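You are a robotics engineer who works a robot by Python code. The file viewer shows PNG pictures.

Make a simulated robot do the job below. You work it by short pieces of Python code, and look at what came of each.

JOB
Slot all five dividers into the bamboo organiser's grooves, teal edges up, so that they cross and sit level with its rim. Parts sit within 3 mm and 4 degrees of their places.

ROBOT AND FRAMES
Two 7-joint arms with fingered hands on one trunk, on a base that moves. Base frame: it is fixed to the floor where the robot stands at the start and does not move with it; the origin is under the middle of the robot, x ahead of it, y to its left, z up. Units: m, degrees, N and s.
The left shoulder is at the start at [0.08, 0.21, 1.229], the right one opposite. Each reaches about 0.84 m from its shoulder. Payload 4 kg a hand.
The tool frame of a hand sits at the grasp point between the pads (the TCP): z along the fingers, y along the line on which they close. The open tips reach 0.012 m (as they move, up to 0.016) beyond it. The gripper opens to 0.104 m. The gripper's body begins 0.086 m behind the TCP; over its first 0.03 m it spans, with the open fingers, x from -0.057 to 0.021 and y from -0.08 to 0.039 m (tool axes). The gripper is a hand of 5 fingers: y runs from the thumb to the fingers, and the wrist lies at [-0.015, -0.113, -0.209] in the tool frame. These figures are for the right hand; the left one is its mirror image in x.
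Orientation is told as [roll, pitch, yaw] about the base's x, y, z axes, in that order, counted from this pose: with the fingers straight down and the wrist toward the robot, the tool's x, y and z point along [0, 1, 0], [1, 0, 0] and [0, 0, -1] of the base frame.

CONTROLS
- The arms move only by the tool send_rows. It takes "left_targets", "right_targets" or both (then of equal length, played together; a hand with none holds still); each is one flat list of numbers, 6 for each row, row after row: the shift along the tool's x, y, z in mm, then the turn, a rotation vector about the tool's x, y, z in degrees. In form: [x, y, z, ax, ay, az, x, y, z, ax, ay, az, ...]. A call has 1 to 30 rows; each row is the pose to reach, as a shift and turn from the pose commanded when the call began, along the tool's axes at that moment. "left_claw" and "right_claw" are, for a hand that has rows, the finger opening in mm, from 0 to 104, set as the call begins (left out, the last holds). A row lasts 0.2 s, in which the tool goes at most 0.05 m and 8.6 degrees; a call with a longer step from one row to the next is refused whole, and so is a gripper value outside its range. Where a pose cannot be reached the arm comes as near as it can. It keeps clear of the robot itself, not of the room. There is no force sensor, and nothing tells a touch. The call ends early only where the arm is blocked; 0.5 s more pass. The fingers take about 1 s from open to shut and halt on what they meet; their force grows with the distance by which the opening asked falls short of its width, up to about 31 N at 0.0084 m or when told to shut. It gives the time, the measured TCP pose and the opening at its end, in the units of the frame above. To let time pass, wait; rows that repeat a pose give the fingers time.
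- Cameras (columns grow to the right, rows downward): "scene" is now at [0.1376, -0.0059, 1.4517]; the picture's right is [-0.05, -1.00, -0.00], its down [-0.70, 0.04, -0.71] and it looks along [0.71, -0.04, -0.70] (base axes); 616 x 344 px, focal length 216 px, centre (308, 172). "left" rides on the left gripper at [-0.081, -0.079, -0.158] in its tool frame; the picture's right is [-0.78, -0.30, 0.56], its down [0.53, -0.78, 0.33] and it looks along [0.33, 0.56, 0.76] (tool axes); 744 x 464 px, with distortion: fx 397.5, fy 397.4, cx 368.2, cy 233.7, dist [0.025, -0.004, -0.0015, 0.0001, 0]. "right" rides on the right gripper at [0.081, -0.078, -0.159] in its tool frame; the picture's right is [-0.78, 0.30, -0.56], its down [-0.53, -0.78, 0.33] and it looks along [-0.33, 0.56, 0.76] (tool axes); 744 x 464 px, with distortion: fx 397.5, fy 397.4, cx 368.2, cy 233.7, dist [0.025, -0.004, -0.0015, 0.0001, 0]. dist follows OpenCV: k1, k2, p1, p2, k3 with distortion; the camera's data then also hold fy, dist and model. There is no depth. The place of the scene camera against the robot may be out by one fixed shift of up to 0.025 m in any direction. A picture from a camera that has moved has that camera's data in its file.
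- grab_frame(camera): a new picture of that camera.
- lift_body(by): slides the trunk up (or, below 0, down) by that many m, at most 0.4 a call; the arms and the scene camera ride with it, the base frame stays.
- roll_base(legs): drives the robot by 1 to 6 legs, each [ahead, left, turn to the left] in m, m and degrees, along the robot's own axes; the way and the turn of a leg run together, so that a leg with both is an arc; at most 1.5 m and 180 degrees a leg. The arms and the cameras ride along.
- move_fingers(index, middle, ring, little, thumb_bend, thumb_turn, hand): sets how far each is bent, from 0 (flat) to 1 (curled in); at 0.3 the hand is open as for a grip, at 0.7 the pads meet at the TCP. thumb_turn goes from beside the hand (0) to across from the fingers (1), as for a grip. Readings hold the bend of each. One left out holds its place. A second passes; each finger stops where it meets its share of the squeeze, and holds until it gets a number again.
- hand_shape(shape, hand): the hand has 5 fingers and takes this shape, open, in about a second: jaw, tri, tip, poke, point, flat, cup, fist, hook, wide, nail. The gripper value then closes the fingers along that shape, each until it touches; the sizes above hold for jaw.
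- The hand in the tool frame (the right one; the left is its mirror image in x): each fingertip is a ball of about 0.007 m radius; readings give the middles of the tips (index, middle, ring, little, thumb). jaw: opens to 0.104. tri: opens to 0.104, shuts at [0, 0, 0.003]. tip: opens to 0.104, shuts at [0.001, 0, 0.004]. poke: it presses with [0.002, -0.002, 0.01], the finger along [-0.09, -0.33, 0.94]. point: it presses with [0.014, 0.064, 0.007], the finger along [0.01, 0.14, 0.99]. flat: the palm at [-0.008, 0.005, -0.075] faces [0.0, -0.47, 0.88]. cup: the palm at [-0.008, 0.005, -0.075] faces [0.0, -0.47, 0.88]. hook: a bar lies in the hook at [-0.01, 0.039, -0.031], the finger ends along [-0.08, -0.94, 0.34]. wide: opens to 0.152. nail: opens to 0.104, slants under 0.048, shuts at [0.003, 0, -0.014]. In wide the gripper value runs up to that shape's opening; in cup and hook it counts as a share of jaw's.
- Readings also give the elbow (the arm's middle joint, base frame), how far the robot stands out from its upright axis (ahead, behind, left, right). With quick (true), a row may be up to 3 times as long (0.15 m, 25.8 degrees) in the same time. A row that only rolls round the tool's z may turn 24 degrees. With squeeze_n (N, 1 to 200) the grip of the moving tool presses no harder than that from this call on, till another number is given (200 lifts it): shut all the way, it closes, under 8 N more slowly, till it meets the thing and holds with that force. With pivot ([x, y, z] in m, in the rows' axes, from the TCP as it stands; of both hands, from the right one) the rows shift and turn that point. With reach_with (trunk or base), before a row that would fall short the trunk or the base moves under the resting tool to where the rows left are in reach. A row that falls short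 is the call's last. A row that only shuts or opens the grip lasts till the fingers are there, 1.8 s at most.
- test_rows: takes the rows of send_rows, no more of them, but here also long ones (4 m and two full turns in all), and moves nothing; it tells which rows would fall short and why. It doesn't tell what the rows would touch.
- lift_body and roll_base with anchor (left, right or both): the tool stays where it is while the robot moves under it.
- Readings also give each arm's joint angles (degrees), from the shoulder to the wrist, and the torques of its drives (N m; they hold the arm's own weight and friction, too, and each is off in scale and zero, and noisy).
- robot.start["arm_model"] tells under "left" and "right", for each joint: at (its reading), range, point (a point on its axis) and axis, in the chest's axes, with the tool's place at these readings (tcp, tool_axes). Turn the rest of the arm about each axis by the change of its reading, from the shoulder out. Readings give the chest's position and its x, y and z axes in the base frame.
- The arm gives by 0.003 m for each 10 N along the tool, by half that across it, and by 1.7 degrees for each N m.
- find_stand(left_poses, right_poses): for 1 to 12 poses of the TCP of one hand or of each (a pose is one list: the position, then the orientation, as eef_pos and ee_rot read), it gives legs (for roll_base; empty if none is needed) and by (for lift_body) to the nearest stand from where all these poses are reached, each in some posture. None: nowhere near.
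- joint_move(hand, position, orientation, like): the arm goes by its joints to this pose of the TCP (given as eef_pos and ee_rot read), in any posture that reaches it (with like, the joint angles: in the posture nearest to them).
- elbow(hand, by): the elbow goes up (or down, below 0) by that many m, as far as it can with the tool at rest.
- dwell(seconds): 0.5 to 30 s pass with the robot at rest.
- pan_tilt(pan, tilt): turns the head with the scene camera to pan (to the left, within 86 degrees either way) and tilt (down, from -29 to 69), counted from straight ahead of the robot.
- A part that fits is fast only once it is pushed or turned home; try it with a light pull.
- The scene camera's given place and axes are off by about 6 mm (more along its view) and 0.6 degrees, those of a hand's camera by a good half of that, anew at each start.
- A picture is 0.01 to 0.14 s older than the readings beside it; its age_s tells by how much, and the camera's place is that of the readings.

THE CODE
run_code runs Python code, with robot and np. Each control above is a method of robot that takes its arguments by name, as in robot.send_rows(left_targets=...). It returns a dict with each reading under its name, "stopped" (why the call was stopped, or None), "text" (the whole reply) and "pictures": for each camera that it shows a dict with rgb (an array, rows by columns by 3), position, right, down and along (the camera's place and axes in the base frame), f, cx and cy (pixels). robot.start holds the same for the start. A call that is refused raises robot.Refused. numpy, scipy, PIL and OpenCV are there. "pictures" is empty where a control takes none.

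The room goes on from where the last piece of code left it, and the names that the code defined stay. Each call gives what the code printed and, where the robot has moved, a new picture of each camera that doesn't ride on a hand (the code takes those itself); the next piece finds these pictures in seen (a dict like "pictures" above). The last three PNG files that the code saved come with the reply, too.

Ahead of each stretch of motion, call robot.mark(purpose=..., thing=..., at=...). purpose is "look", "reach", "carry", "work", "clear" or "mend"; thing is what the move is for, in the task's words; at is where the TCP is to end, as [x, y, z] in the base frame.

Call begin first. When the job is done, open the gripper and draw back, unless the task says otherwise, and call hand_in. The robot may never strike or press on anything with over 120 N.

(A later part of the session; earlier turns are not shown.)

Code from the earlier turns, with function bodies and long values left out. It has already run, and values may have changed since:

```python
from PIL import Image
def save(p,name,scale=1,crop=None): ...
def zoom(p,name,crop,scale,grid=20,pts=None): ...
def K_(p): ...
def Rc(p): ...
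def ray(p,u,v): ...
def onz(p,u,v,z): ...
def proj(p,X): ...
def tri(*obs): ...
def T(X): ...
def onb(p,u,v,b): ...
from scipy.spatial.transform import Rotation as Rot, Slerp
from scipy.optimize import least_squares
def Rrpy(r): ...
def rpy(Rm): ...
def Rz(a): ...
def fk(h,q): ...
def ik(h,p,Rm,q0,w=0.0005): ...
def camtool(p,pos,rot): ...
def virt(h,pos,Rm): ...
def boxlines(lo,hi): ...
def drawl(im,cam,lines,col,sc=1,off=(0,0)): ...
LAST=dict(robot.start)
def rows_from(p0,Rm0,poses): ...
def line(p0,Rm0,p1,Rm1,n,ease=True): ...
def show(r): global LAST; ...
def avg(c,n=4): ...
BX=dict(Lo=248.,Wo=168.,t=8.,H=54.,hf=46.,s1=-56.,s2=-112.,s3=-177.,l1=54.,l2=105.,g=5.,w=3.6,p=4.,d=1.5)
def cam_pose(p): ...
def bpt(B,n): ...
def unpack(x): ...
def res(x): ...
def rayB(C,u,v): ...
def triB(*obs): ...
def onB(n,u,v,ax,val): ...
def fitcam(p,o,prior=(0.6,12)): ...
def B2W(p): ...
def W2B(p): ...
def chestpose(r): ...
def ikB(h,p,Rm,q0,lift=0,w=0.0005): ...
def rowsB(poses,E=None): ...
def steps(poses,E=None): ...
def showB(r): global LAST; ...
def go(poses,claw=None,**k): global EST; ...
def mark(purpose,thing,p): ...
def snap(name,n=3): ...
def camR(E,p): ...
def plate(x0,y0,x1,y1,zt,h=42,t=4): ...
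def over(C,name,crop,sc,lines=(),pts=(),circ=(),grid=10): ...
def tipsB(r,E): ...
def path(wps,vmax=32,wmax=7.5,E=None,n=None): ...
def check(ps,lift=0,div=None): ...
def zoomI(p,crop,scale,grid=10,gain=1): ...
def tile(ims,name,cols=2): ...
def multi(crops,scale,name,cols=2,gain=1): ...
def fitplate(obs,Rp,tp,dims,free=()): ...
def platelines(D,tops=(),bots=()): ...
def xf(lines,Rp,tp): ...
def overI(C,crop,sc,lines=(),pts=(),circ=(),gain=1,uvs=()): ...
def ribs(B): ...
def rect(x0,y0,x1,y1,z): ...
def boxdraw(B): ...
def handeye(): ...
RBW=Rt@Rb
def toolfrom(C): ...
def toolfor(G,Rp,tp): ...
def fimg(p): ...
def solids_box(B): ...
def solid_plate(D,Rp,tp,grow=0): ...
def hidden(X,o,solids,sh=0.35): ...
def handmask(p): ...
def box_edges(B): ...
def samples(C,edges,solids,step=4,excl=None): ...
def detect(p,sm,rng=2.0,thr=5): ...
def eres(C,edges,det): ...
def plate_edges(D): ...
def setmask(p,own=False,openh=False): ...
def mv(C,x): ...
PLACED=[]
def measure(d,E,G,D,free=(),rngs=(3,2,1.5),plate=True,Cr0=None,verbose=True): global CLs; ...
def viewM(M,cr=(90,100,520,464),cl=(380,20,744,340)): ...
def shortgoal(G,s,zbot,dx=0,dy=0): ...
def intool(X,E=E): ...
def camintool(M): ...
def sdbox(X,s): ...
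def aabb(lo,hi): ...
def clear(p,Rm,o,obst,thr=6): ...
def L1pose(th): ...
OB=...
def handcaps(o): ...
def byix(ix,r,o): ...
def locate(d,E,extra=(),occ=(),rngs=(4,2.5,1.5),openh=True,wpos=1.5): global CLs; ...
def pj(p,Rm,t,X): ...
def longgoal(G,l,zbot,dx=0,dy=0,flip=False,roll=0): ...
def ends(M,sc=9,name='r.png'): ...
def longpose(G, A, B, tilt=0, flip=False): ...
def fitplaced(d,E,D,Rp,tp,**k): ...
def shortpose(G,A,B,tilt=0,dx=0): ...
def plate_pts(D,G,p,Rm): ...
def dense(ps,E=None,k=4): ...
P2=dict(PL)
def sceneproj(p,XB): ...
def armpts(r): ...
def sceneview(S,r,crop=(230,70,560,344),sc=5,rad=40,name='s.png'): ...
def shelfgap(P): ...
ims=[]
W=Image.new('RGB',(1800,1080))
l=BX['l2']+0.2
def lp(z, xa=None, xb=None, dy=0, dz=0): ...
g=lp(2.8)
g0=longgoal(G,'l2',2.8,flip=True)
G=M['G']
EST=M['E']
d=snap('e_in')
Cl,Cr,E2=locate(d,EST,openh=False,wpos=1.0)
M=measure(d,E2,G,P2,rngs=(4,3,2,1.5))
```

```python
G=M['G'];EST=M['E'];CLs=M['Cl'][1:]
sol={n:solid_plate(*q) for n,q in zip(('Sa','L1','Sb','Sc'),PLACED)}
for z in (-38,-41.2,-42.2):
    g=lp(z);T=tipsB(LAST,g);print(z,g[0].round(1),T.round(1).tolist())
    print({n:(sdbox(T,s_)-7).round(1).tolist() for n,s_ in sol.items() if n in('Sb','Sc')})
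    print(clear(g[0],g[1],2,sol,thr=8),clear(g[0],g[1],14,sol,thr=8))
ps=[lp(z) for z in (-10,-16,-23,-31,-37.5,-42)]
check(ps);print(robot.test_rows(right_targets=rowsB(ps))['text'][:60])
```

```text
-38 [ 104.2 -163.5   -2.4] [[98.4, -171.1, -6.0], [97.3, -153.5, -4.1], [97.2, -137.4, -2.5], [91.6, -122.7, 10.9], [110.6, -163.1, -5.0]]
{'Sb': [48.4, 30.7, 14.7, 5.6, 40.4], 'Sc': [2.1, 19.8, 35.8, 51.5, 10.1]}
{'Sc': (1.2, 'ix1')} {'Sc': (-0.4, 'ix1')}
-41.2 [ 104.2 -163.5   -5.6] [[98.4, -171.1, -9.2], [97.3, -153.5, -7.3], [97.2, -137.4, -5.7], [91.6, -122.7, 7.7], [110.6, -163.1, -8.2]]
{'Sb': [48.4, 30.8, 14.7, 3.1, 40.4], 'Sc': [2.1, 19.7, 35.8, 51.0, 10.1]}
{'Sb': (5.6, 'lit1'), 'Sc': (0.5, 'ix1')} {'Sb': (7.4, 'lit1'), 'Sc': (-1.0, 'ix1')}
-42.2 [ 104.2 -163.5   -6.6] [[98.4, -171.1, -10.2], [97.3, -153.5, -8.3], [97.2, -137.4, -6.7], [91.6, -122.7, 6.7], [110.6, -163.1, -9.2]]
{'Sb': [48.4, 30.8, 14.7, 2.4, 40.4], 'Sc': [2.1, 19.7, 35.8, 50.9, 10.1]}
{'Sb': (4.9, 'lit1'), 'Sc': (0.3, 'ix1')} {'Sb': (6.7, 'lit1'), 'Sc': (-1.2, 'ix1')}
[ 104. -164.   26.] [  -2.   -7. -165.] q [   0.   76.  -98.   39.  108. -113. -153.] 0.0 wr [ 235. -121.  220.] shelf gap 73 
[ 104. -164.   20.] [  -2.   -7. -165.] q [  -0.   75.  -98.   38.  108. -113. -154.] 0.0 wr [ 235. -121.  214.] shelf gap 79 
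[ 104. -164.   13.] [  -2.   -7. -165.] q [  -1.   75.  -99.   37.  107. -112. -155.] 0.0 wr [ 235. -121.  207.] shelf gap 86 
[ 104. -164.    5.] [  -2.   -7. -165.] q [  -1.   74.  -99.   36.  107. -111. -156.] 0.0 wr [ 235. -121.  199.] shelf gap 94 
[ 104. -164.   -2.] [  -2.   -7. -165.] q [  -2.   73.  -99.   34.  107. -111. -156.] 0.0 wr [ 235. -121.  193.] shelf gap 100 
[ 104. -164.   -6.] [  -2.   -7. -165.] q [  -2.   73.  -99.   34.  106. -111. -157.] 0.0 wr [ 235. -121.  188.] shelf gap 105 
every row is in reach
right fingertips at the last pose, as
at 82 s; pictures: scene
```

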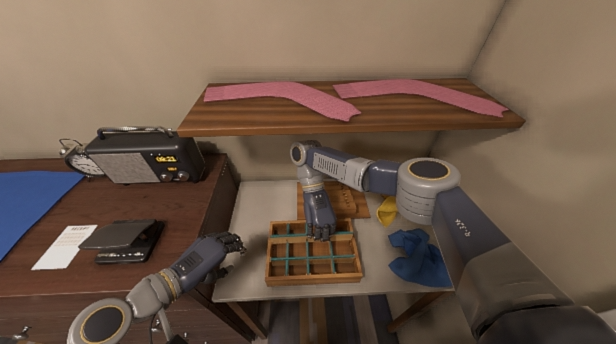

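```python
ps=[lp(z,xa=l+0.1,xb=l-0.2,dy=0.3) for z in (-10,-16,-23,-31,-37.5,-41.8)]
r=go(ps)
d=snap('e_seat')
Cl,Cr,E2=locate(d,EST,openh=False,wpos=1.0)
M=measure(d,E2,G,P2,rngs=(4,3,2,1.5))
viewM(M,cr=(100,80,560,464),cl=(380,10,744,340))
```

```text
t 83.8 stopped None chest [0.2503, -0.1234, 1.2258]
 tcp [ 108.6 -164.6   -6.1] [  -1.62   -7.36 -165.07] gap 0.0 q [-2.8, 73.0, -100.1, 31.7, 107.0, -111.1, -158.3] elb [  24. -306.  290.]
 tips [[6.0, 7.1, 4.3], [-11.4, 3.9, 2.6], [-27.0, 0.1, 1.1], [-43.1, 3.4, -11.5], [1.3, -6.5, 1.8]] [0.69, 0.71, 0.72, 0.72, 0.7, 1.0] tq [0.58, 19.74, 1.03, -0.51, -0.6, -0.27, -0.06]
 est [ 104.2 -163.2   -6.2] [  -1.9    -6.84 -165.24]
552 0.15 moved [-0.64  0.17  0.1 ] [-0.   -0.04 -0.  ]
378 0.22 moved [1.05 0.27 0.34] [-0.29  0.19  0.21]
tool [ 104.56 -164.08   -5.74] [  -1.67   -7.09 -165.05] vs [ 104.2  -163.22   -6.16] [  -1.9    -6.84 -165.24]
n [549, 373, 171, 261] med [0.14, 0.21, 0.16, 0.07]
left cam moved [-0.61  0.15  0.12] [-0.   -0.03  0.  ]
tool [ 104.55 -164.08   -5.77] [  -1.65   -7.1  -165.05] vs [ 104.56 -164.08   -5.74] [  -1.67   -7.09 -165.05]
plate rpy [ -0.04  -0.15 179.99] {} grip [ 7.13  0.65 14.83] [81.05 20.1  -5.99]
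  A top [ 106.66 -247.55    0.34]
  A bot [ 106.55 -247.52  -41.16]
  B top [106.69 -10.55   0.52]
  B bot [106.58 -10.52 -40.98]
at 84 s; pictures: scene, r.png, l.png
```

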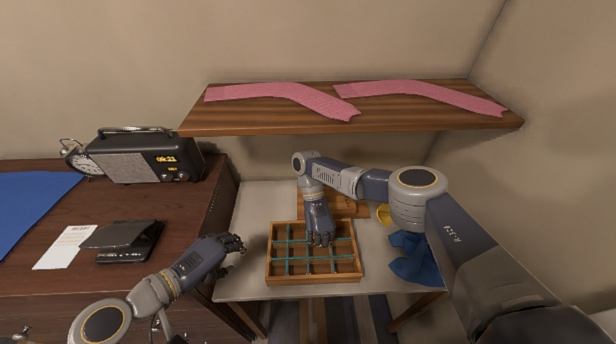

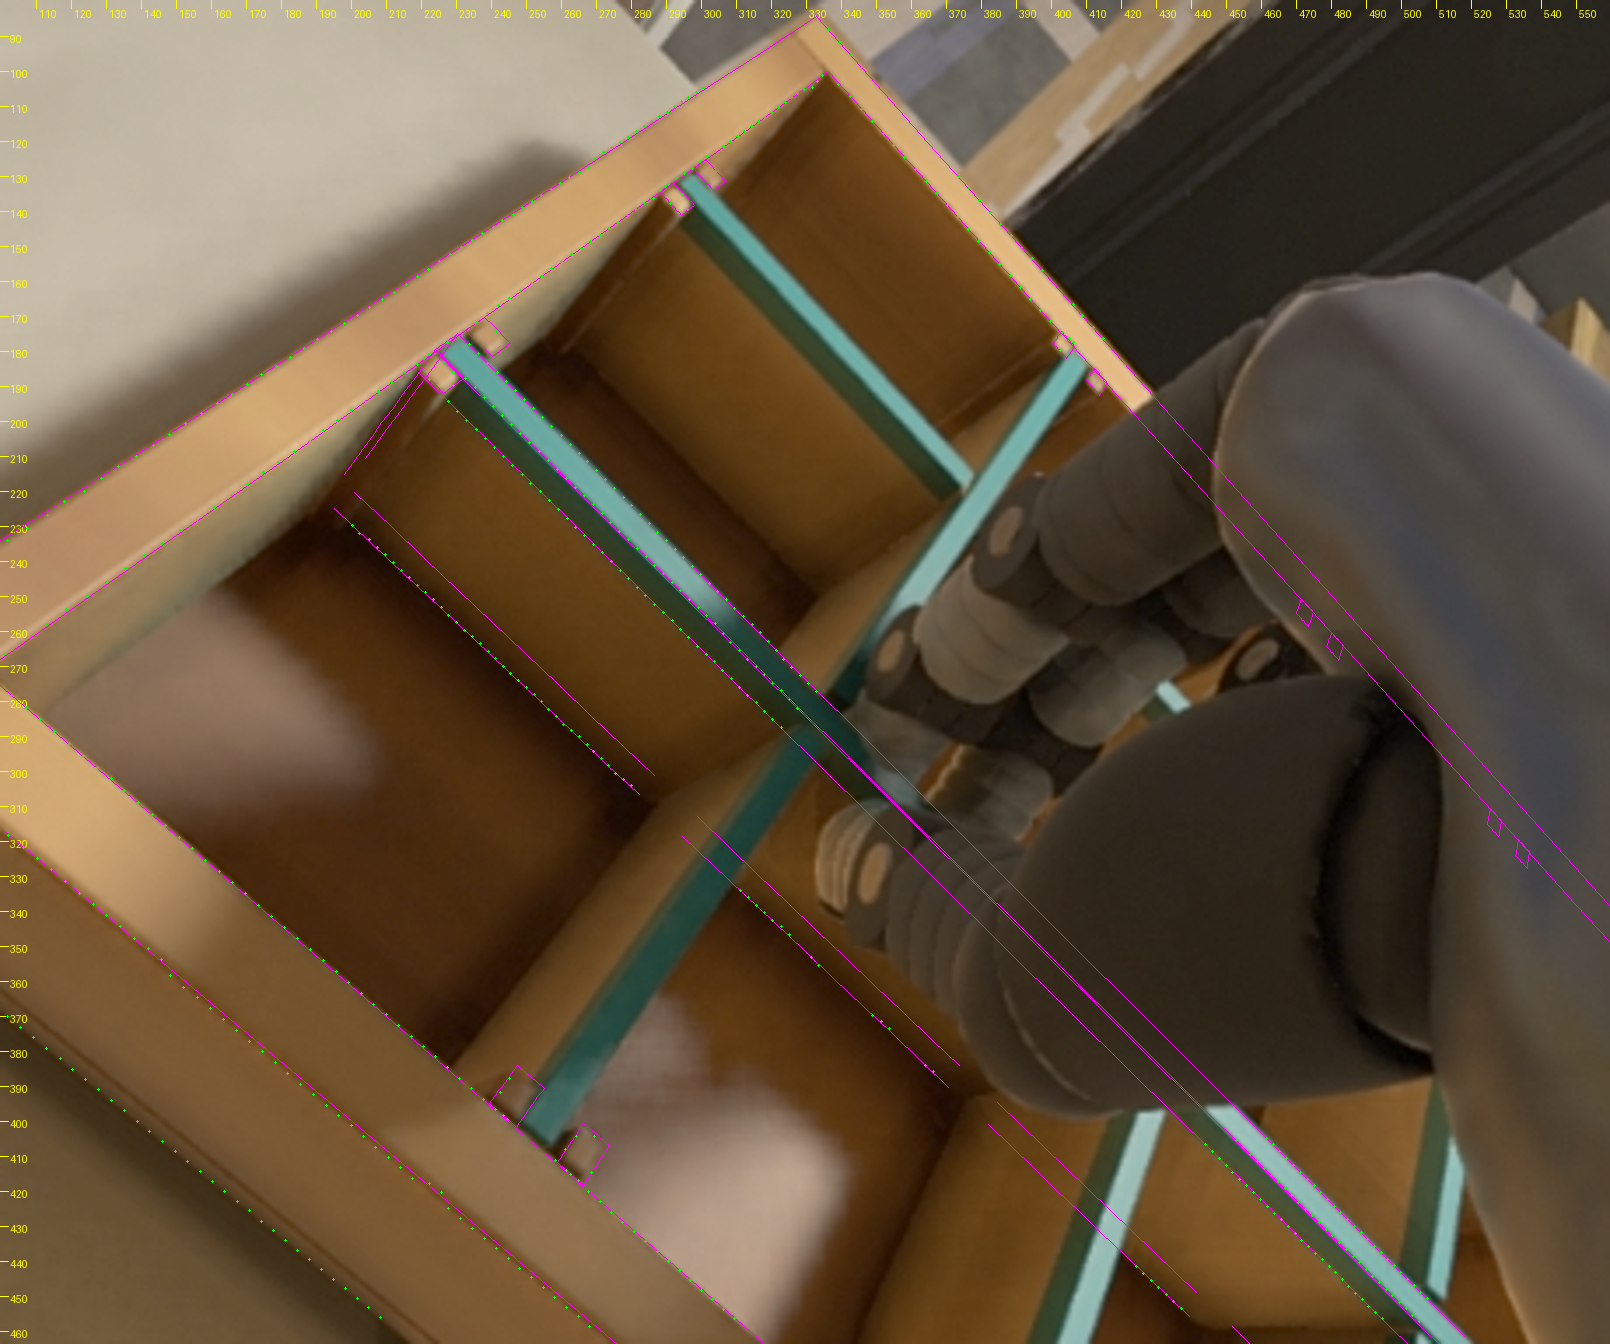

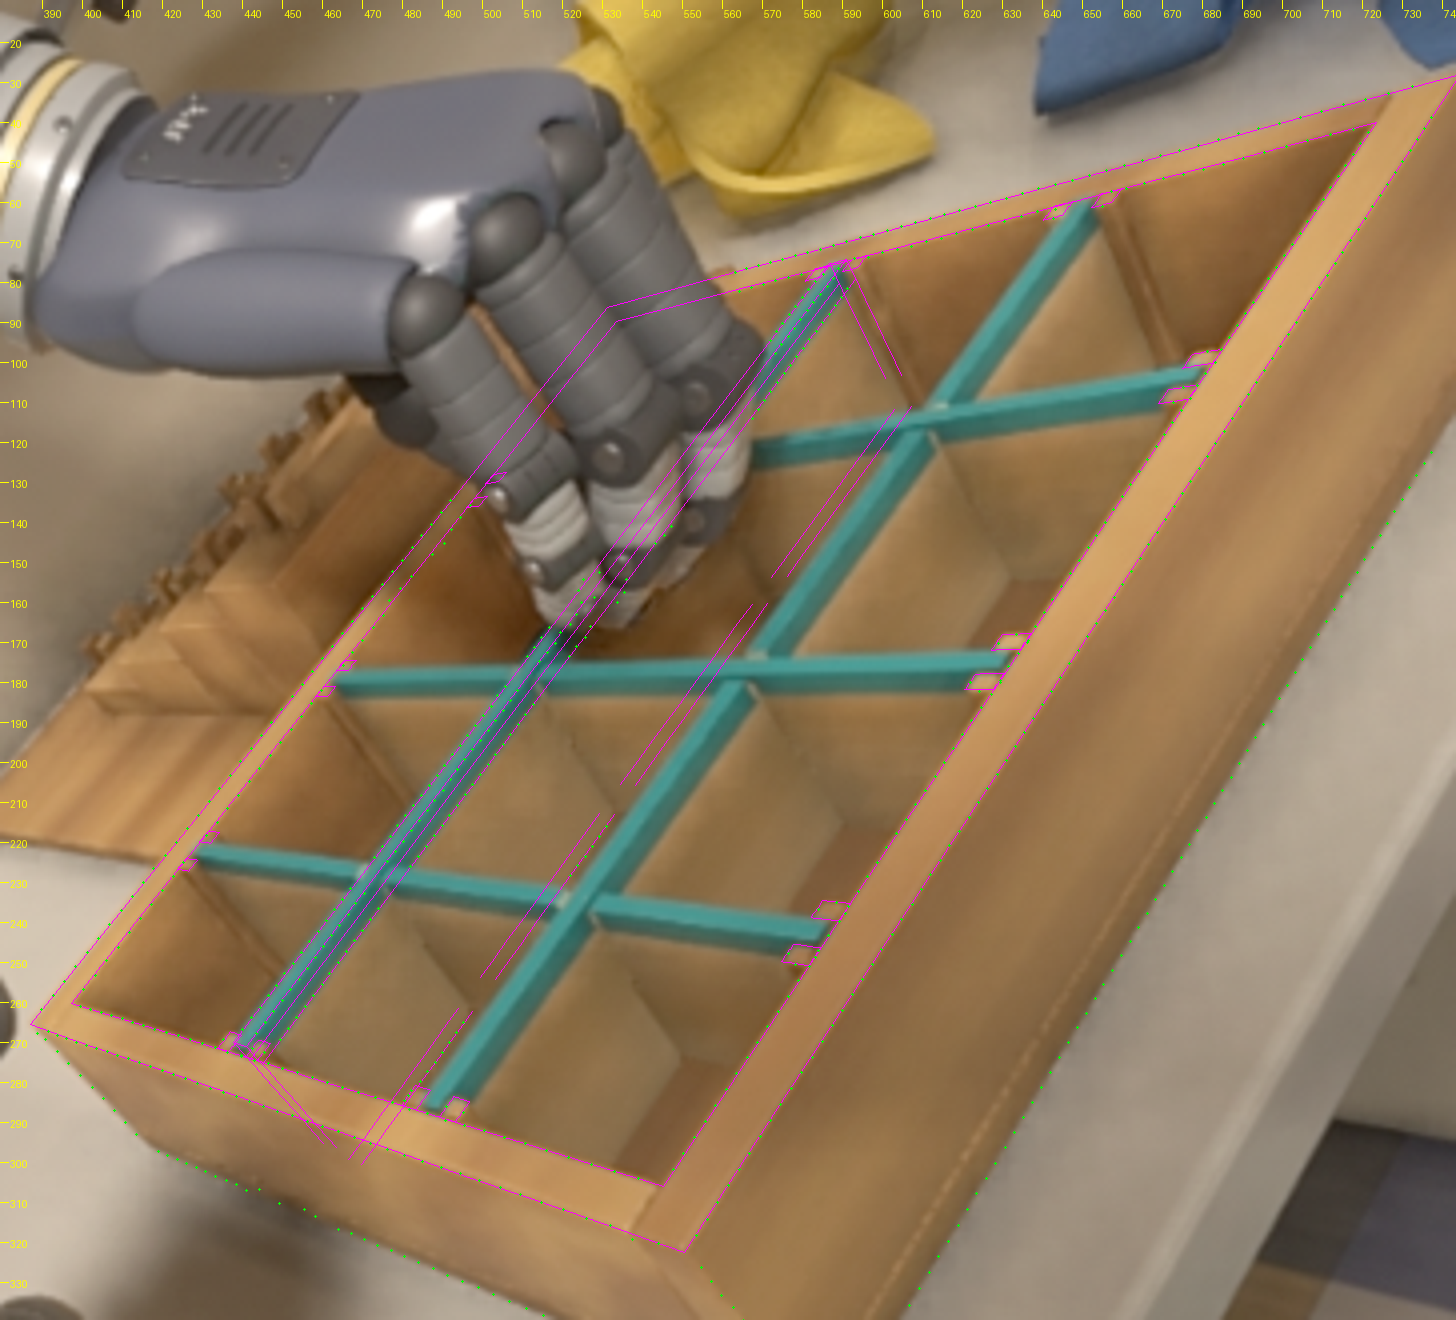

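```python
G=M['G'];EST=M['E'];CLs=M['Cl'][1:];ML2=M
PLACED.append((dict(P2),M['Rp'],M['tp']))
E0=[EST[0].copy(),EST[1].copy()];r0=rpy(E0[1]);r0[2]%=360
fin=np.array([-10,-270,105.])
mark('clear','second long divider',fin)
go([(E0[0]+[0.3,1.6,0.8],E0[1])],claw=13)
ps=path([(E0[0]+[0.5,2,14],r0,13),(E0[0]+[-1,2,29],r0+[0,0,-3],16),((88,-172,40),(-1,-5,168)),((58,-200,55),(0,-3,132)),((22,-238,80),(0,-2,96)),(fin,(0,0,64))],wmax=8)
q=np.array(LAST['right_joint angles'])
sol['L2']=solid_plate(*PLACED[-1]);sol['box']=OB['box']
for p,Rm in ps:
    q,e,pts=ikB('right',p,Rm,q);print(p.round(),rpy(Rm).round(1),q.round(),round(e,3),'elb',pts[3].round(),'wr',pts[5].round(),shelfgap(pts),clear(p,Rm,13,{k:v for k,v in sol.items() if k!='box'},thr=10))
print(robot.test_rows(right_targets=rowsB(ps))['text'][:80]);print(tipsB(LAST,EST).round(1))
```

```text
t 84.5 stopped None chest [0.2507, -0.1235, 1.2256]
 tcp [ 109.8 -163.5   -7. ] [  -1.52   -7.26 -165.07] gap 0.0042 q [-3.1, 73.1, -100.0, 31.4, 106.9, -111.1, -158.3] elb [  22. -305.  290.]
 tips [[5.7, 9.6, 4.5], [-10.8, 7.0, 3.8], [-27.0, 2.5, 0.2], [-42.8, 5.1, -11.3], [1.1, -9.4, 2.1]] [0.66, 0.7, 0.71, 0.71, 0.68, 1.0] tq [-0.07, 22.54, 1.62, 0.14, 0.1, -0.75, -0.05]
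 est [ 104.9 -162.5   -5. ] [  -1.65   -7.1  -165.05]
[ 105. -162.    7.] [  -1.6   -7.1 -165.1] [  -2.   74. -100.   35.  108. -112. -156.] 0.0 elb [  26. -311.  294.] wr [ 237. -118.  201.] 52.5 {'Sc': (3.3, 'ix1'), 'L2': (1.7, 'th1')}
[ 104. -162.   21.] [  -1.6   -7.1 -167.4] [   0.   76.  -98.   37.  109. -112. -153.] 0.0 elb [  27. -321.  300.] wr [ 237. -123.  215.] 42.3 {}
[ 101. -163.   29.] [  -1.6   -6.9 -172.4] [   3.   76.  -97.   41.  111. -111. -147.] 0.0 elb [  26. -336.  302.] wr [ 236. -136.  223.] 37.6 {}
[  96. -166.   34.] [  -1.4   -6.1 -179.8] [   8.   76.  -96.   46.  113. -108. -139.] 0.0 elb [  23. -360.  301.] wr [ 232. -156.  230.] 35.4 {}
[  91. -170.   38.] [ -1.1  -5.3 172. ] [  13.   76.  -95.   52.  114. -105. -130.] 0.0 elb [  16. -386.  299.] wr [ 223. -178.  236.] 34.7 {}
[  85. -174.   42.] [ -0.9  -4.8 164.6] [  18.   75.  -94.   57.  115. -101. -123.] 0.0 elb [   8. -408.  297.] wr [ 214. -197.  241.] 34.5 {}
[  80. -179.   45.] [ -0.6  -4.3 157.4] [  22.   75.  -94.   62.  116.  -98. -116.] 0.0 elb [  -2. -430.  295.] wr [ 204. -217.  245.] 34.9 {}
[  74. -184.   47.] [ -0.4  -3.9 150.2] [  27.   74.  -94.   67.  116.  -94. -110.] 0.0 elb [ -14. -451.  293.] wr [ 191. -236.  249.] 35.5 {}
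[  68. -190.   50.] [ -0.2  -3.5 143. ] [  32.   74.  -94.   73.  116.  -90. -103.] 0.0 elb [ -27. -471.  292.] wr [ 177. -254.  252.] 35.9 {}
[  61. -197.   53.] [ -0.   -3.2 135.8] [ 37.  74. -94.  78. 115. -86. -97.] 0.0 elb [ -43. -491.  290.] wr [ 161. -273.  256.] 35.8 {}
[  55. -203.   57.] [  0.   -2.9 128.7] [ 42.  74. -95.  83. 114. -82. -91.] 0.0 elb [ -60. -509.  290.] wr [ 144. -290.  260.] 34.8 {}
[  48. -210.   61.] [  0.   -2.7 121.5] [ 47.  74. -95.  88. 113. -78. -85.] 0.0 elb [ -79. -527.  290.] wr [ 125. -308.  265.] 36.9 {}
[  41. -218.   66.] [  0.   -2.5 114.3] [ 52.  74. -96.  93. 112. -74. -78.] 0.0 elb [-100. -543.  291.] wr [ 105. -324.  270.] 44.5 {}
[  33. -226.   72.] [  0.   -2.3 107.1] [ 57.  74. -97.  98. 111. -70. -72.] 0.0 elb [-122. -557.  293.] wr [  84. -338.  276.] 57.0 {}
[  26. -234.   77.] [ 0.  -2.1 99.9] [ 62.  75. -98. 103. 109. -67. -66.] 0.0 elb [-144. -569.  296.] wr [  62. -351.  282.] 73.1 {}
[  19. -241.   82.] [ 0.  -1.9 92.7] [ 67.  76. -99. 108. 106. -63. -59.] 0.0 elb [-166. -579.  301.] wr [  39. -361.  288.] 91.4 {}
[  12. -249.   88.] [ 0.  -1.5 85.5] [  72.   77. -100.  113.  103.  -59.  -51.] 0.0 elb [-188. -588.  307.] wr [  17. -368.  294.] 110.9 {}
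[   4. -256.   93.] [-0.  -1.1 78.4] [  76.   78. -100.  117.  100.  -56.  -43.] 0.0 elb [-209. -594.  314.] wr [  -5. -374.  301.] 131.0 {}
[  -3. -263.   99.] [-0.  -0.5 71.2] [  80.   80. -101.  122.   96.  -54.  -35.] 0.0 elb [-229. -598.  322.] wr [ -26. -377.  307.] 151.1 {}
[ -10. -270.  105.] [ 0.  0. 64.] [  84.   81. -101.  126.   91.  -52.  -26.] 0.0 elb [-248. -601.  329.] wr [ -46. -379.  314.] 170.7 {}
every row is in reach
right fingertips at the last pose, as now bent (base frame
[[  96.5 -170.5   -8.4]
 [  94.9 -153.8   -7.6]
 [  95.6 -137.    -4.1]
 [  90.5 -122.4    8.1]
 [ 113.9 -161.1   -8.2]]
at 85 s; pictures: scene
```

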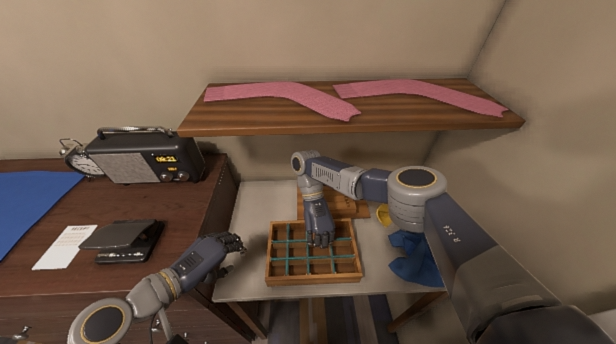

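```python
p=robot.grab_frame(camera='right');showB(p) if 'right_fingertips' in p else print(p.keys())
d=snap('e_rel')
Cl,Cr,E2=locate(d,EST,openh=False,wpos=1.0)
T=tipsB(LAST,E2)
overI(Cr,(280,230,480,400),8,circ=T,gain=0.55).save('r.png')
overI(Cl,(470,80,620,200),10,circ=T,gain=0.7).save('l.png')
S=avg('scene',2)
def sceneon(p,u,v,z):
    a=np.array(p['along'])+np.array(p['right'])*(u-p['cx'])/p['f']+np.array(p['down'])*(v-p['cy'])/p['f']
    o=W2B(np.array(p['position']));dv=RBW.T@a;return o+dv*(z-o[2])/dv[2]
print(sceneon(S,417,176,-48.6),sceneon(S,478,287,-48.6),sceneon(S,524,121,360),sceneon(S,466,79,360))
```

```text
dict_keys(['stopped', 'text', 'taken', 'pictures'])
543 0.15 moved [ 0.58 -0.09 -0.14] [ 0.01  0.   -0.  ]
373 0.2 moved [ 0.61 -0.27 -0.64] [-0.01 -0.09  0.04]
tool [ 105.66 -162.86   -5.8 ] [  -1.61   -7.02 -165.02] vs [ 104.85 -162.48   -4.97] [  -1.65   -7.1  -165.05]
[ 403.4375 -581.6969  -48.6   ] [ -26.293  -577.3854  -48.6   ] [ 162.2651 -559.1792  360.    ] [ 381.5916 -563.8073  360.    ]
at 85 s; pictures: r.png, l.png
```

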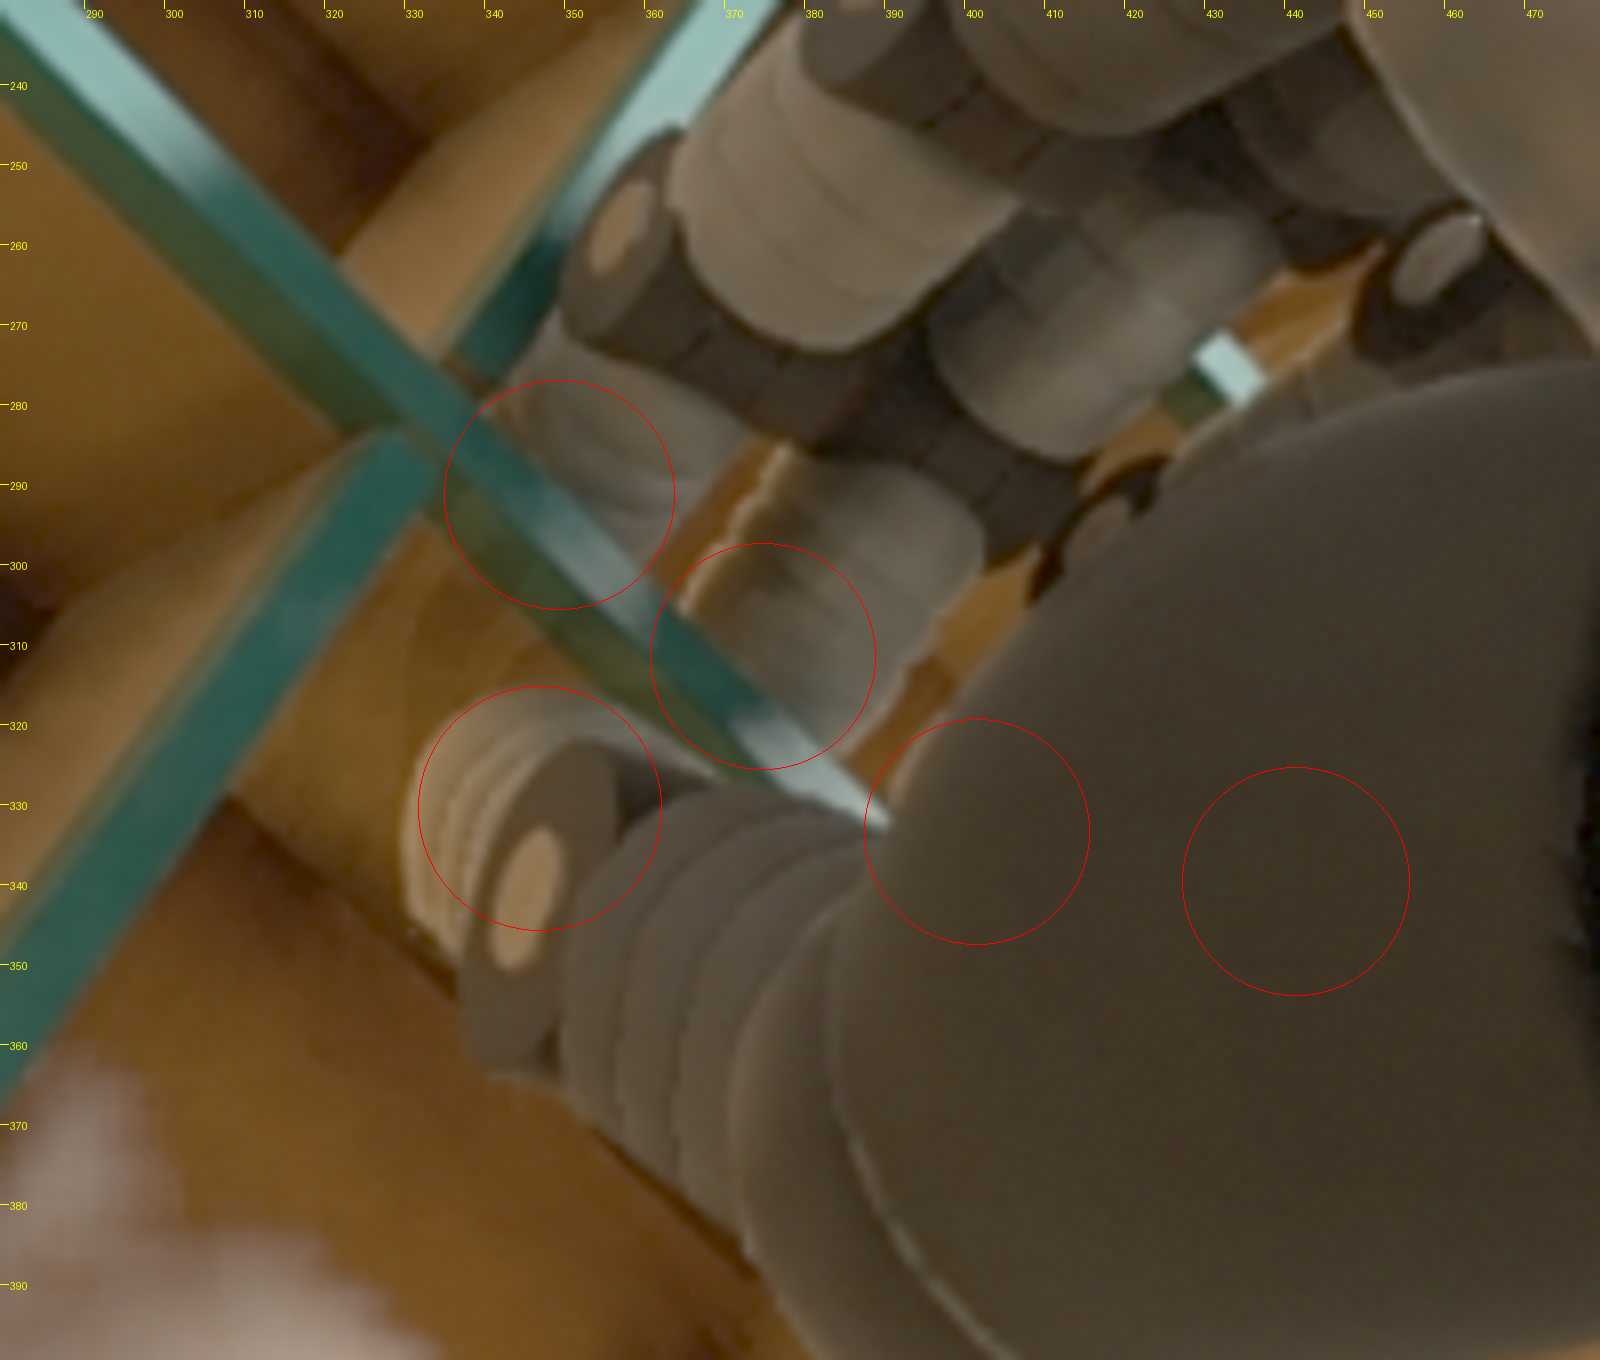

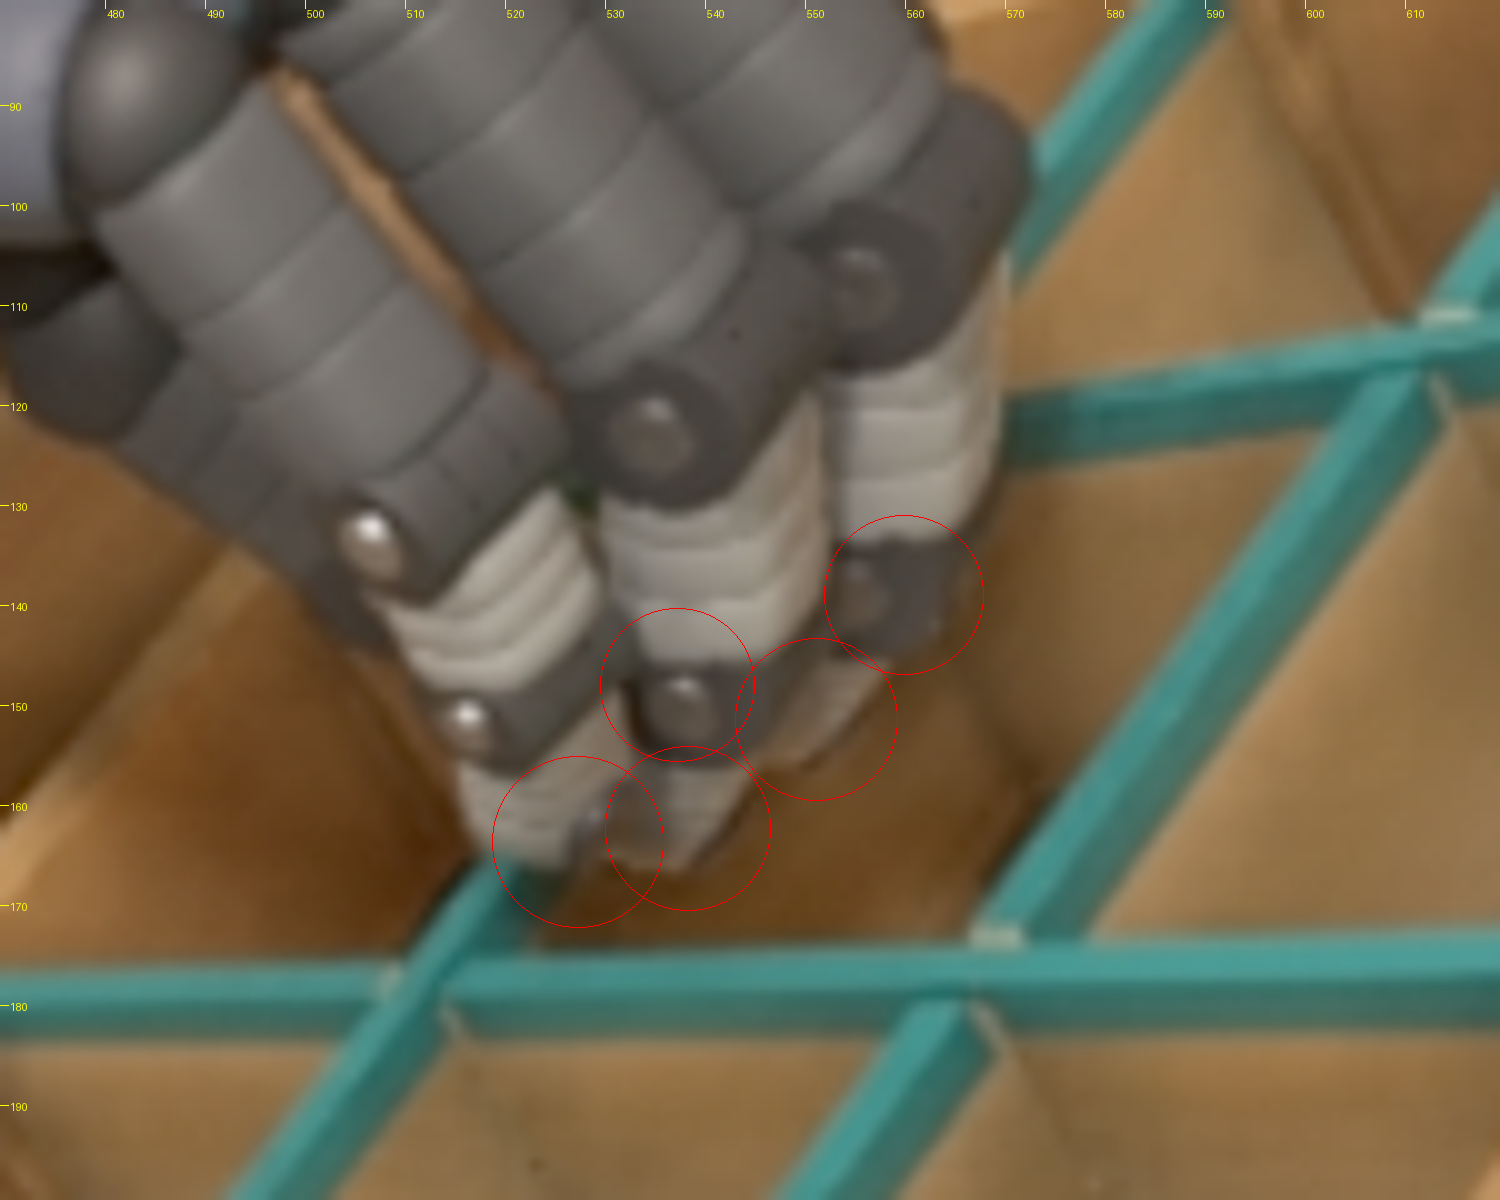

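```python
EST=E2;CLs=Cl[1:]
r=go([(EST[0]+[-0.3,2.2,0.6],EST[1])],claw=22)
print(tipsB(LAST,EST).round(1))
```

```text
t 85.3 stopped None chest [0.2512, -0.1229, 1.2258]
 tcp [ 110.3 -160.7   -7. ] [  -1.62   -7.26 -165.07] gap 0.0221 q [-3.3, 73.1, -99.8, 31.5, 106.9, -111.1, -158.0] elb [  26. -307.  288.]
 tips [[6.2, 21.2, 4.6], [-11.6, 17.7, 3.7], [-26.6, 18.0, 0.2], [-41.8, 19.7, -11.9], [-0.3, -19.6, 2.8]] [0.59, 0.61, 0.62, 0.62, 0.62, 1.0] tq [0.41, 21.63, 1.68, 0.28, 0.3, -1.03, -0.01]
 est [ 105.4 -160.7   -5.2] [  -1.61   -7.02 -165.02]
[[  86.  -172.1   -7.4]
 [  85.  -154.    -6.4]
 [  81.3 -139.6   -2.5]
 [  77.3 -125.3   10.2]
 [ 123.7 -155.4  -10.4]]
at 85 s; pictures: scene
```

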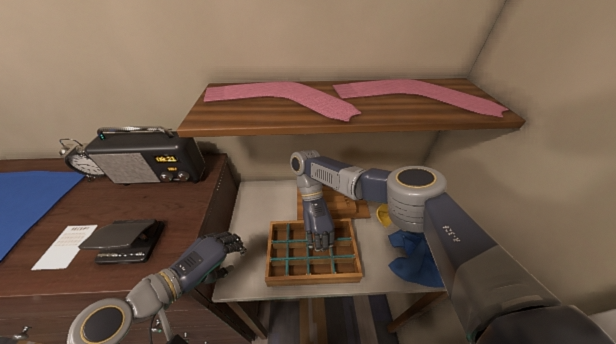

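```python
E0=[EST[0].copy(),EST[1].copy()];r0=rpy(E0[1]);r0[2]%=360
ps=path([(E0[0]+[0,1,13],r0,13),(E0[0]+[-1,1.5,29],r0+[0,0,-3],16),((88,-162,42),(-1,-5,172)),((66,-165,56),(0,-3,152))],wmax=8)
q=np.array(LAST['right_joint angles'])
for p,Rm in ps:
    q,e,pts=ikB('right',p,Rm,q);print(p.round(),rpy(Rm).round(1),q.round(),round(e,3),'elb',pts[3].round(),'wr',pts[5].round(),shelfgap(pts),clear(p,Rm,22,{k:v for k,v in sol.items() if k!='box'},thr=10))
mark('clear','second long divider',ps[-1][0])
r=go(ps)
P=armpts(LAST);print(P.round(),shelfgap(P))
```

```text
[ 105. -160.    6.] [  -1.6   -7.  -165. ] [  -2.   74.  -99.   34.  107. -112. -156.] 0.0 elb [  27. -309.  294.] wr [ 237. -115.  200.] 52.7 {'Sc': (4.1, 'ix1'), 'L2': (6.2, 'th1')}
[ 105. -159.   21.] [  -1.6   -7.  -167. ] [  -1.   75.  -98.   37.  109. -112. -153.] 0.0 elb [  28. -318.  300.] wr [ 237. -119.  215.] 42.7 {}
[ 102. -159.   30.] [  -1.5   -6.8 -171.7] [   2.   76.  -97.   40.  110. -112. -147.] 0.0 elb [  28. -332.  302.] wr [ 237. -130.  224.] 36.8 {}
[  96. -161.   36.] [  -1.3   -6.  -179.1] [   7.   76.  -96.   46.  112. -109. -139.] 0.0 elb [  24. -356.  302.] wr [ 231. -148.  232.] 33.9 {}
[  89. -162.   41.] [ -1.   -5.1 173. ] [  12.   76.  -95.   52.  114. -105. -130.] 0.0 elb [  18. -380.  301.] wr [ 221. -167.  240.] 32.3 {}
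[  82. -163.   47.] [ -0.7  -4.4 166. ] [  16.   76.  -94.   58.  115. -101. -122.] 0.0 elb [  12. -402.  300.] wr [ 210. -182.  247.] 30.6 {}
[  74. -164.   52.] [ -0.4  -3.7 159. ] [  21.   76.  -94.   64.  116.  -97. -114.] 0.0 elb [   3. -422.  299.] wr [ 198. -197.  253.] 29.1 {}
[  66. -165.   56.] [  0.  -3. 152.] [  25.   75.  -93.   70.  116.  -93. -107.] 0.0 elb [  -6. -441.  298.] wr [ 183. -210.  259.] 27.8 {}
t 87.4 stopped None chest [0.2503, -0.1241, 1.2289]
 tcp [  68.  -164.4   56.6] [  0.02  -3.26 151.53] gap 0.0212 q [24.6, 74.9, -93.3, 69.2, 115.4, -92.9, -106.7] elb [  -3. -437.  300.]
 tips [[6.2, 18.2, 3.8], [-11.6, 17.7, 3.7], [-26.6, 18.0, 0.2], [-41.8, 19.7, -11.9], [-0.3, -19.6, 2.8]] [0.62, 0.61, 0.62, 0.62, 0.62, 1.0] tq [-0.24, 17.88, 3.49, 0.85, 1.06, -0.41, -0.04]
 est [  66. -165.   56.] [  0.  -3. 152.]
[[-265. -305.  446.]
 [-265. -305.  376.]
 [-185. -340.  352.]
 [  -8. -440.  298.]
 [  44. -357.  289.]
 [ 182. -211.  260.]
 [ 143. -189.  206.]] 27.3
at 87 s; pictures: scene
```

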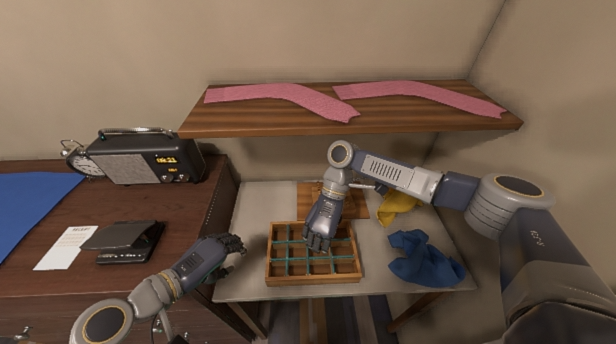

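```python
r=robot.elbow(hand='right',by=-0.11);showB(r);print(r['text'][:200])
fin=np.array([-25,-215,120.])
ps=path([((38,-176,70),(0,-1,132)),((5,-196,96),(0,0,108)),(fin,(0,0,85))],wmax=8)
q=np.array(LAST['right_joint angles'])
for p,Rm in ps:
    q,e,pts=ikB('right',p,Rm,q);print(p.round(),rpy(Rm).round(1),q.round(),round(e,3),'elb',pts[3].round(),'wr',pts[5].round(),shelfgap(pts))
print(robot.test_rows(right_targets=rowsB(ps))['text'][:80])
```

```text
t 88.6 stopped None chest [0.251, -0.1235, 1.2282]
 tcp [  67.9 -164.    56.2] [  0.12  -3.46 151.53] gap 0.0212 q [19.0, 54.1, -59.0, 69.1, 84.8, -114.1, -103.0] elb [ -46. -397.  193.]
 tips [[6.2, 18.2, 3.8], [-11.6, 17.7, 3.7], [-26.6, 18.0, 0.2], [-41.8, 19.7, -11.9], [-0.3, -19.6, 2.8]] [0.62, 0.61, 0.62, 0.62, 0.62, 1.0] tq [0.17, 18.37, 2.25, 2.71, 0.84, -0.3, 0.03]
time_s: 88.6
left_eef_pos: [0.5247, 0.1635, 0.9346]
left_ee_rot: [0.0, -28.0, -13.8]
left_finger_gap: 0.0305
left_shape: jaw
left_bend: [0.59, 0.59, 0.58, 0.58, 0.58, 1.0]
left_fingertips: [[-0.0062, 
[  56. -169.   60.] [  0.   -2.1 144.6] [  23.   51.  -58.   76.   83. -113.  -95.] 0.0 elb [ -61. -407.  178.] wr [ 163. -226.  265.] 27.7
[  45. -173.   66.] [  0.   -1.4 137.2] [  27.   48.  -58.   83.   82. -111.  -88.] 0.0 elb [ -79. -416.  166.] wr [ 142. -242.  272.] 23.5
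[  35. -178.   72.] [  0.   -0.9 129.7] [  31.   45.  -57.   89.   80. -110.  -80.] 0.0 elb [ -97. -422.  154.] wr [ 121. -258.  280.] 27.1
[  25. -184.   80.] [  0.   -0.4 122.3] [  35.   42.  -57.   95.   78. -110.  -73.] 0.0 elb [-116. -427.  144.] wr [  99. -273.  288.] 37.7
[  14. -190.   88.] [  0.   -0.1 114.8] [  39.   39.  -56.  102.   76. -110.  -66.] 0.0 elb [-134. -429.  134.] wr [  76. -287.  297.] 54.0
[   4. -197.   97.] [  0.    0.  107.4] [  43.   36.  -55.  107.   74. -110.  -60.] 0.0 elb [-151. -428.  125.] wr [  52. -300.  306.] 74.1
[  -6. -203.  105.] [ 0.   0.  99.9] [  46.   33.  -55.  113.   72. -111.  -54.] 0.0 elb [-168. -425.  117.] wr [  29. -312.  314.] 96.3
[ -15. -209.  112.] [ 0.   0.  92.5] [  50.   30.  -54.  118.   70. -111.  -48.] 0.0 elb [-184. -420.  109.] wr [   4. -322.  322.] 119.7
[ -25. -215.  120.] [ 0.  0. 85.] [  53.   27.  -53.  123.   67. -112.  -42.] 0.0 elb [-199. -413.  102.] wr [ -20. -329.  329.] 143.9
every row is in reach
right fingertips at the last pose, as now bent (base frame
at 89 s; pictures: scene
```

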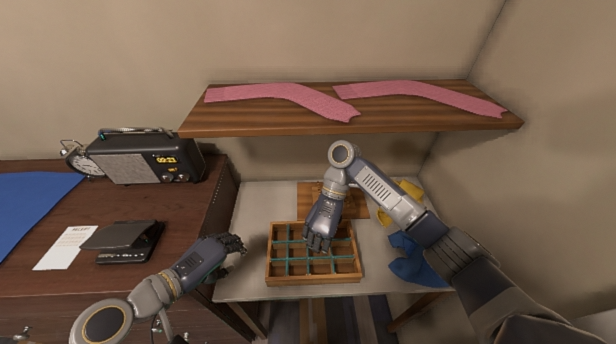

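```python
fin=np.array([-25,-225,115.])
ps=path([((36,-176,61),(0,-1,133)),((3,-200,88),(0,0,108)),(fin,(0,0,85))],wmax=8)
mark('clear','second long divider',fin)
r=go(ps)
d=snap('final',4)
setmask(d['left'])
Cl=(d['left'],)+tuple(CLs)
eb=box_edges(BX);sb=solids_box(BX)+[solid_plate(*q,grow=1.0) for q in PLACED];C0=Cl
for rng in (4,2.5,1.5):
    db=detect(Cl[0],samples(Cl,eb,sb),rng)
    def f(x):
        a=mv(Cl,x);return np.r_[eres(a,eb,db)/0.35,Rot.from_matrix(a[1]@C0[1].T).as_rotvec(degrees=True)/0.1,(a[2]-C0[2])/0.6]
    Cl=mv(Cl,least_squares(f,np.zeros(6),loss='soft_l1').x)
print('cam moved vs box',(Cl[2]-C0[2]).round(2))
tops=[]
for D,Rp,tp in PLACED:
    for y in (-2,2): tops.append((Rp@np.array([0,y,0])+tp,Rp@np.array([-D['Ln'],y,0])+tp))
overI(Cl,(370,10,744,340),4.6,tops,gain=0.75).save('l.png')
zoomI(d['left'],(370,10,744,340),4.6,10,0.75).save('l2.png')
S=avg('scene',3);zoomI(S,(190,60,540,320),5,10,0.8).save('s.png')
```

```text
t 90.3 stopped stopped in row 7 (right hand): the arm was blocked; the commanded pose is now the measured one chest [0.2507, -0.1232, 1.2287]
 tcp [  13.7 -190.6   79.4] [ -0.15  -0.23 114.13] gap 0.0212 q [47.2, 45.1, -69.4, 102.4, 82.8, -100.2, -65.5] elb [-136. -467.  158.]
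 tips [[6.2, 18.2, 3.8], [-11.6, 17.7, 3.7], [-26.6, 18.0, 0.2], [-41.8, 19.7, -11.9], [-0.3, -19.6, 2.8]] [0.62, 0.61, 0.62, 0.62, 0.62, 1.0] tq [0.68, 12.61, 2.55, 2.25, 0.95, 0.32, -0.07]
 est [ -25. -225.  115.] [ 0.  0. 85.]
time_s: 90.3
left_eef_pos: [0.5238, 0.1647, 0.9349]
left_ee_rot: [-0.1, -28.1, -13.8]
left_finger_gap: 0.0305
left_shape: jaw
left_bend: [0.59, 0.59, 0.58, 0.58, 0.58, 1.0]
left_fingertips: [[-0.0062, 0.0221, 0.0039], [0.0114, 0.0216, 0.004], [0.027, 0.0233, 0.0], [0.0434, 0.0249, -0.0124], [0.0004, -0.0225, 0.0027]]
left_joint angles: [9.0, -20.4, 14.8, 128.0, 60.4, -71.7, -59.2]
left_joint torques: [0.43, 0.37, 0.09, 7.74, 0.92, 0.63, -0.02]
left_elbow: [0.1358, 0.0287, 0.9531]
right_eef_pos: [0.6163, -0.0693, 0.9331]
right_ee_rot: [-0.2, -0.2, 137.5]
right_finger_gap: 0.0212
right_shape: jaw
right_bend: [0.62, 0.61, 0.62, 0.62, 0.62, 1.0]
right_fingertips: [[0.0062, 0.0182, 0.0038], [-0.0116, 0.0177, 0.0037], [-0.0266, 0.018, 0.0002], [-0.0418, 0.0197, -0.0119], [-0.0003, -0.0196, 0.0028]]
right_joint angles: [47.2, 45.1, -69.4, 102.4, 82.8, -100.2, -65.5]
right_joint torques: [0.68, 12.61, 2.55, 2.25, 0.95, 0.32, -0.07]
right_elbow: [0.5882, -0.3826, 1.0112]
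right joints allow a turn about the tool's z of: [250.0, -140.0]
trunk travel left (down, up): [-0.603, 0.237]
robot x, y, heading: [0.2517, -0.1239, 24.2]
stands out: [0.473, 0.27, 0.347, 0.449]
chest position: [0.2507, -0.1232, 1.2287]
chest axes: [[0.9132, 0.4074, -0.0018], [-0.4074, 0.9132, -0.0009], [0.0013, 0.0015, 1.0]]
head pan, tilt: [-3.1, 44.4]
stopped in row 7 (right hand): the arm was blocked; the commanded pose is now the measured one
cam moved vs box [-0.07  0.52 -0.08]
at 90 s; pictures: scene, l.png, l2.png, s.png
```

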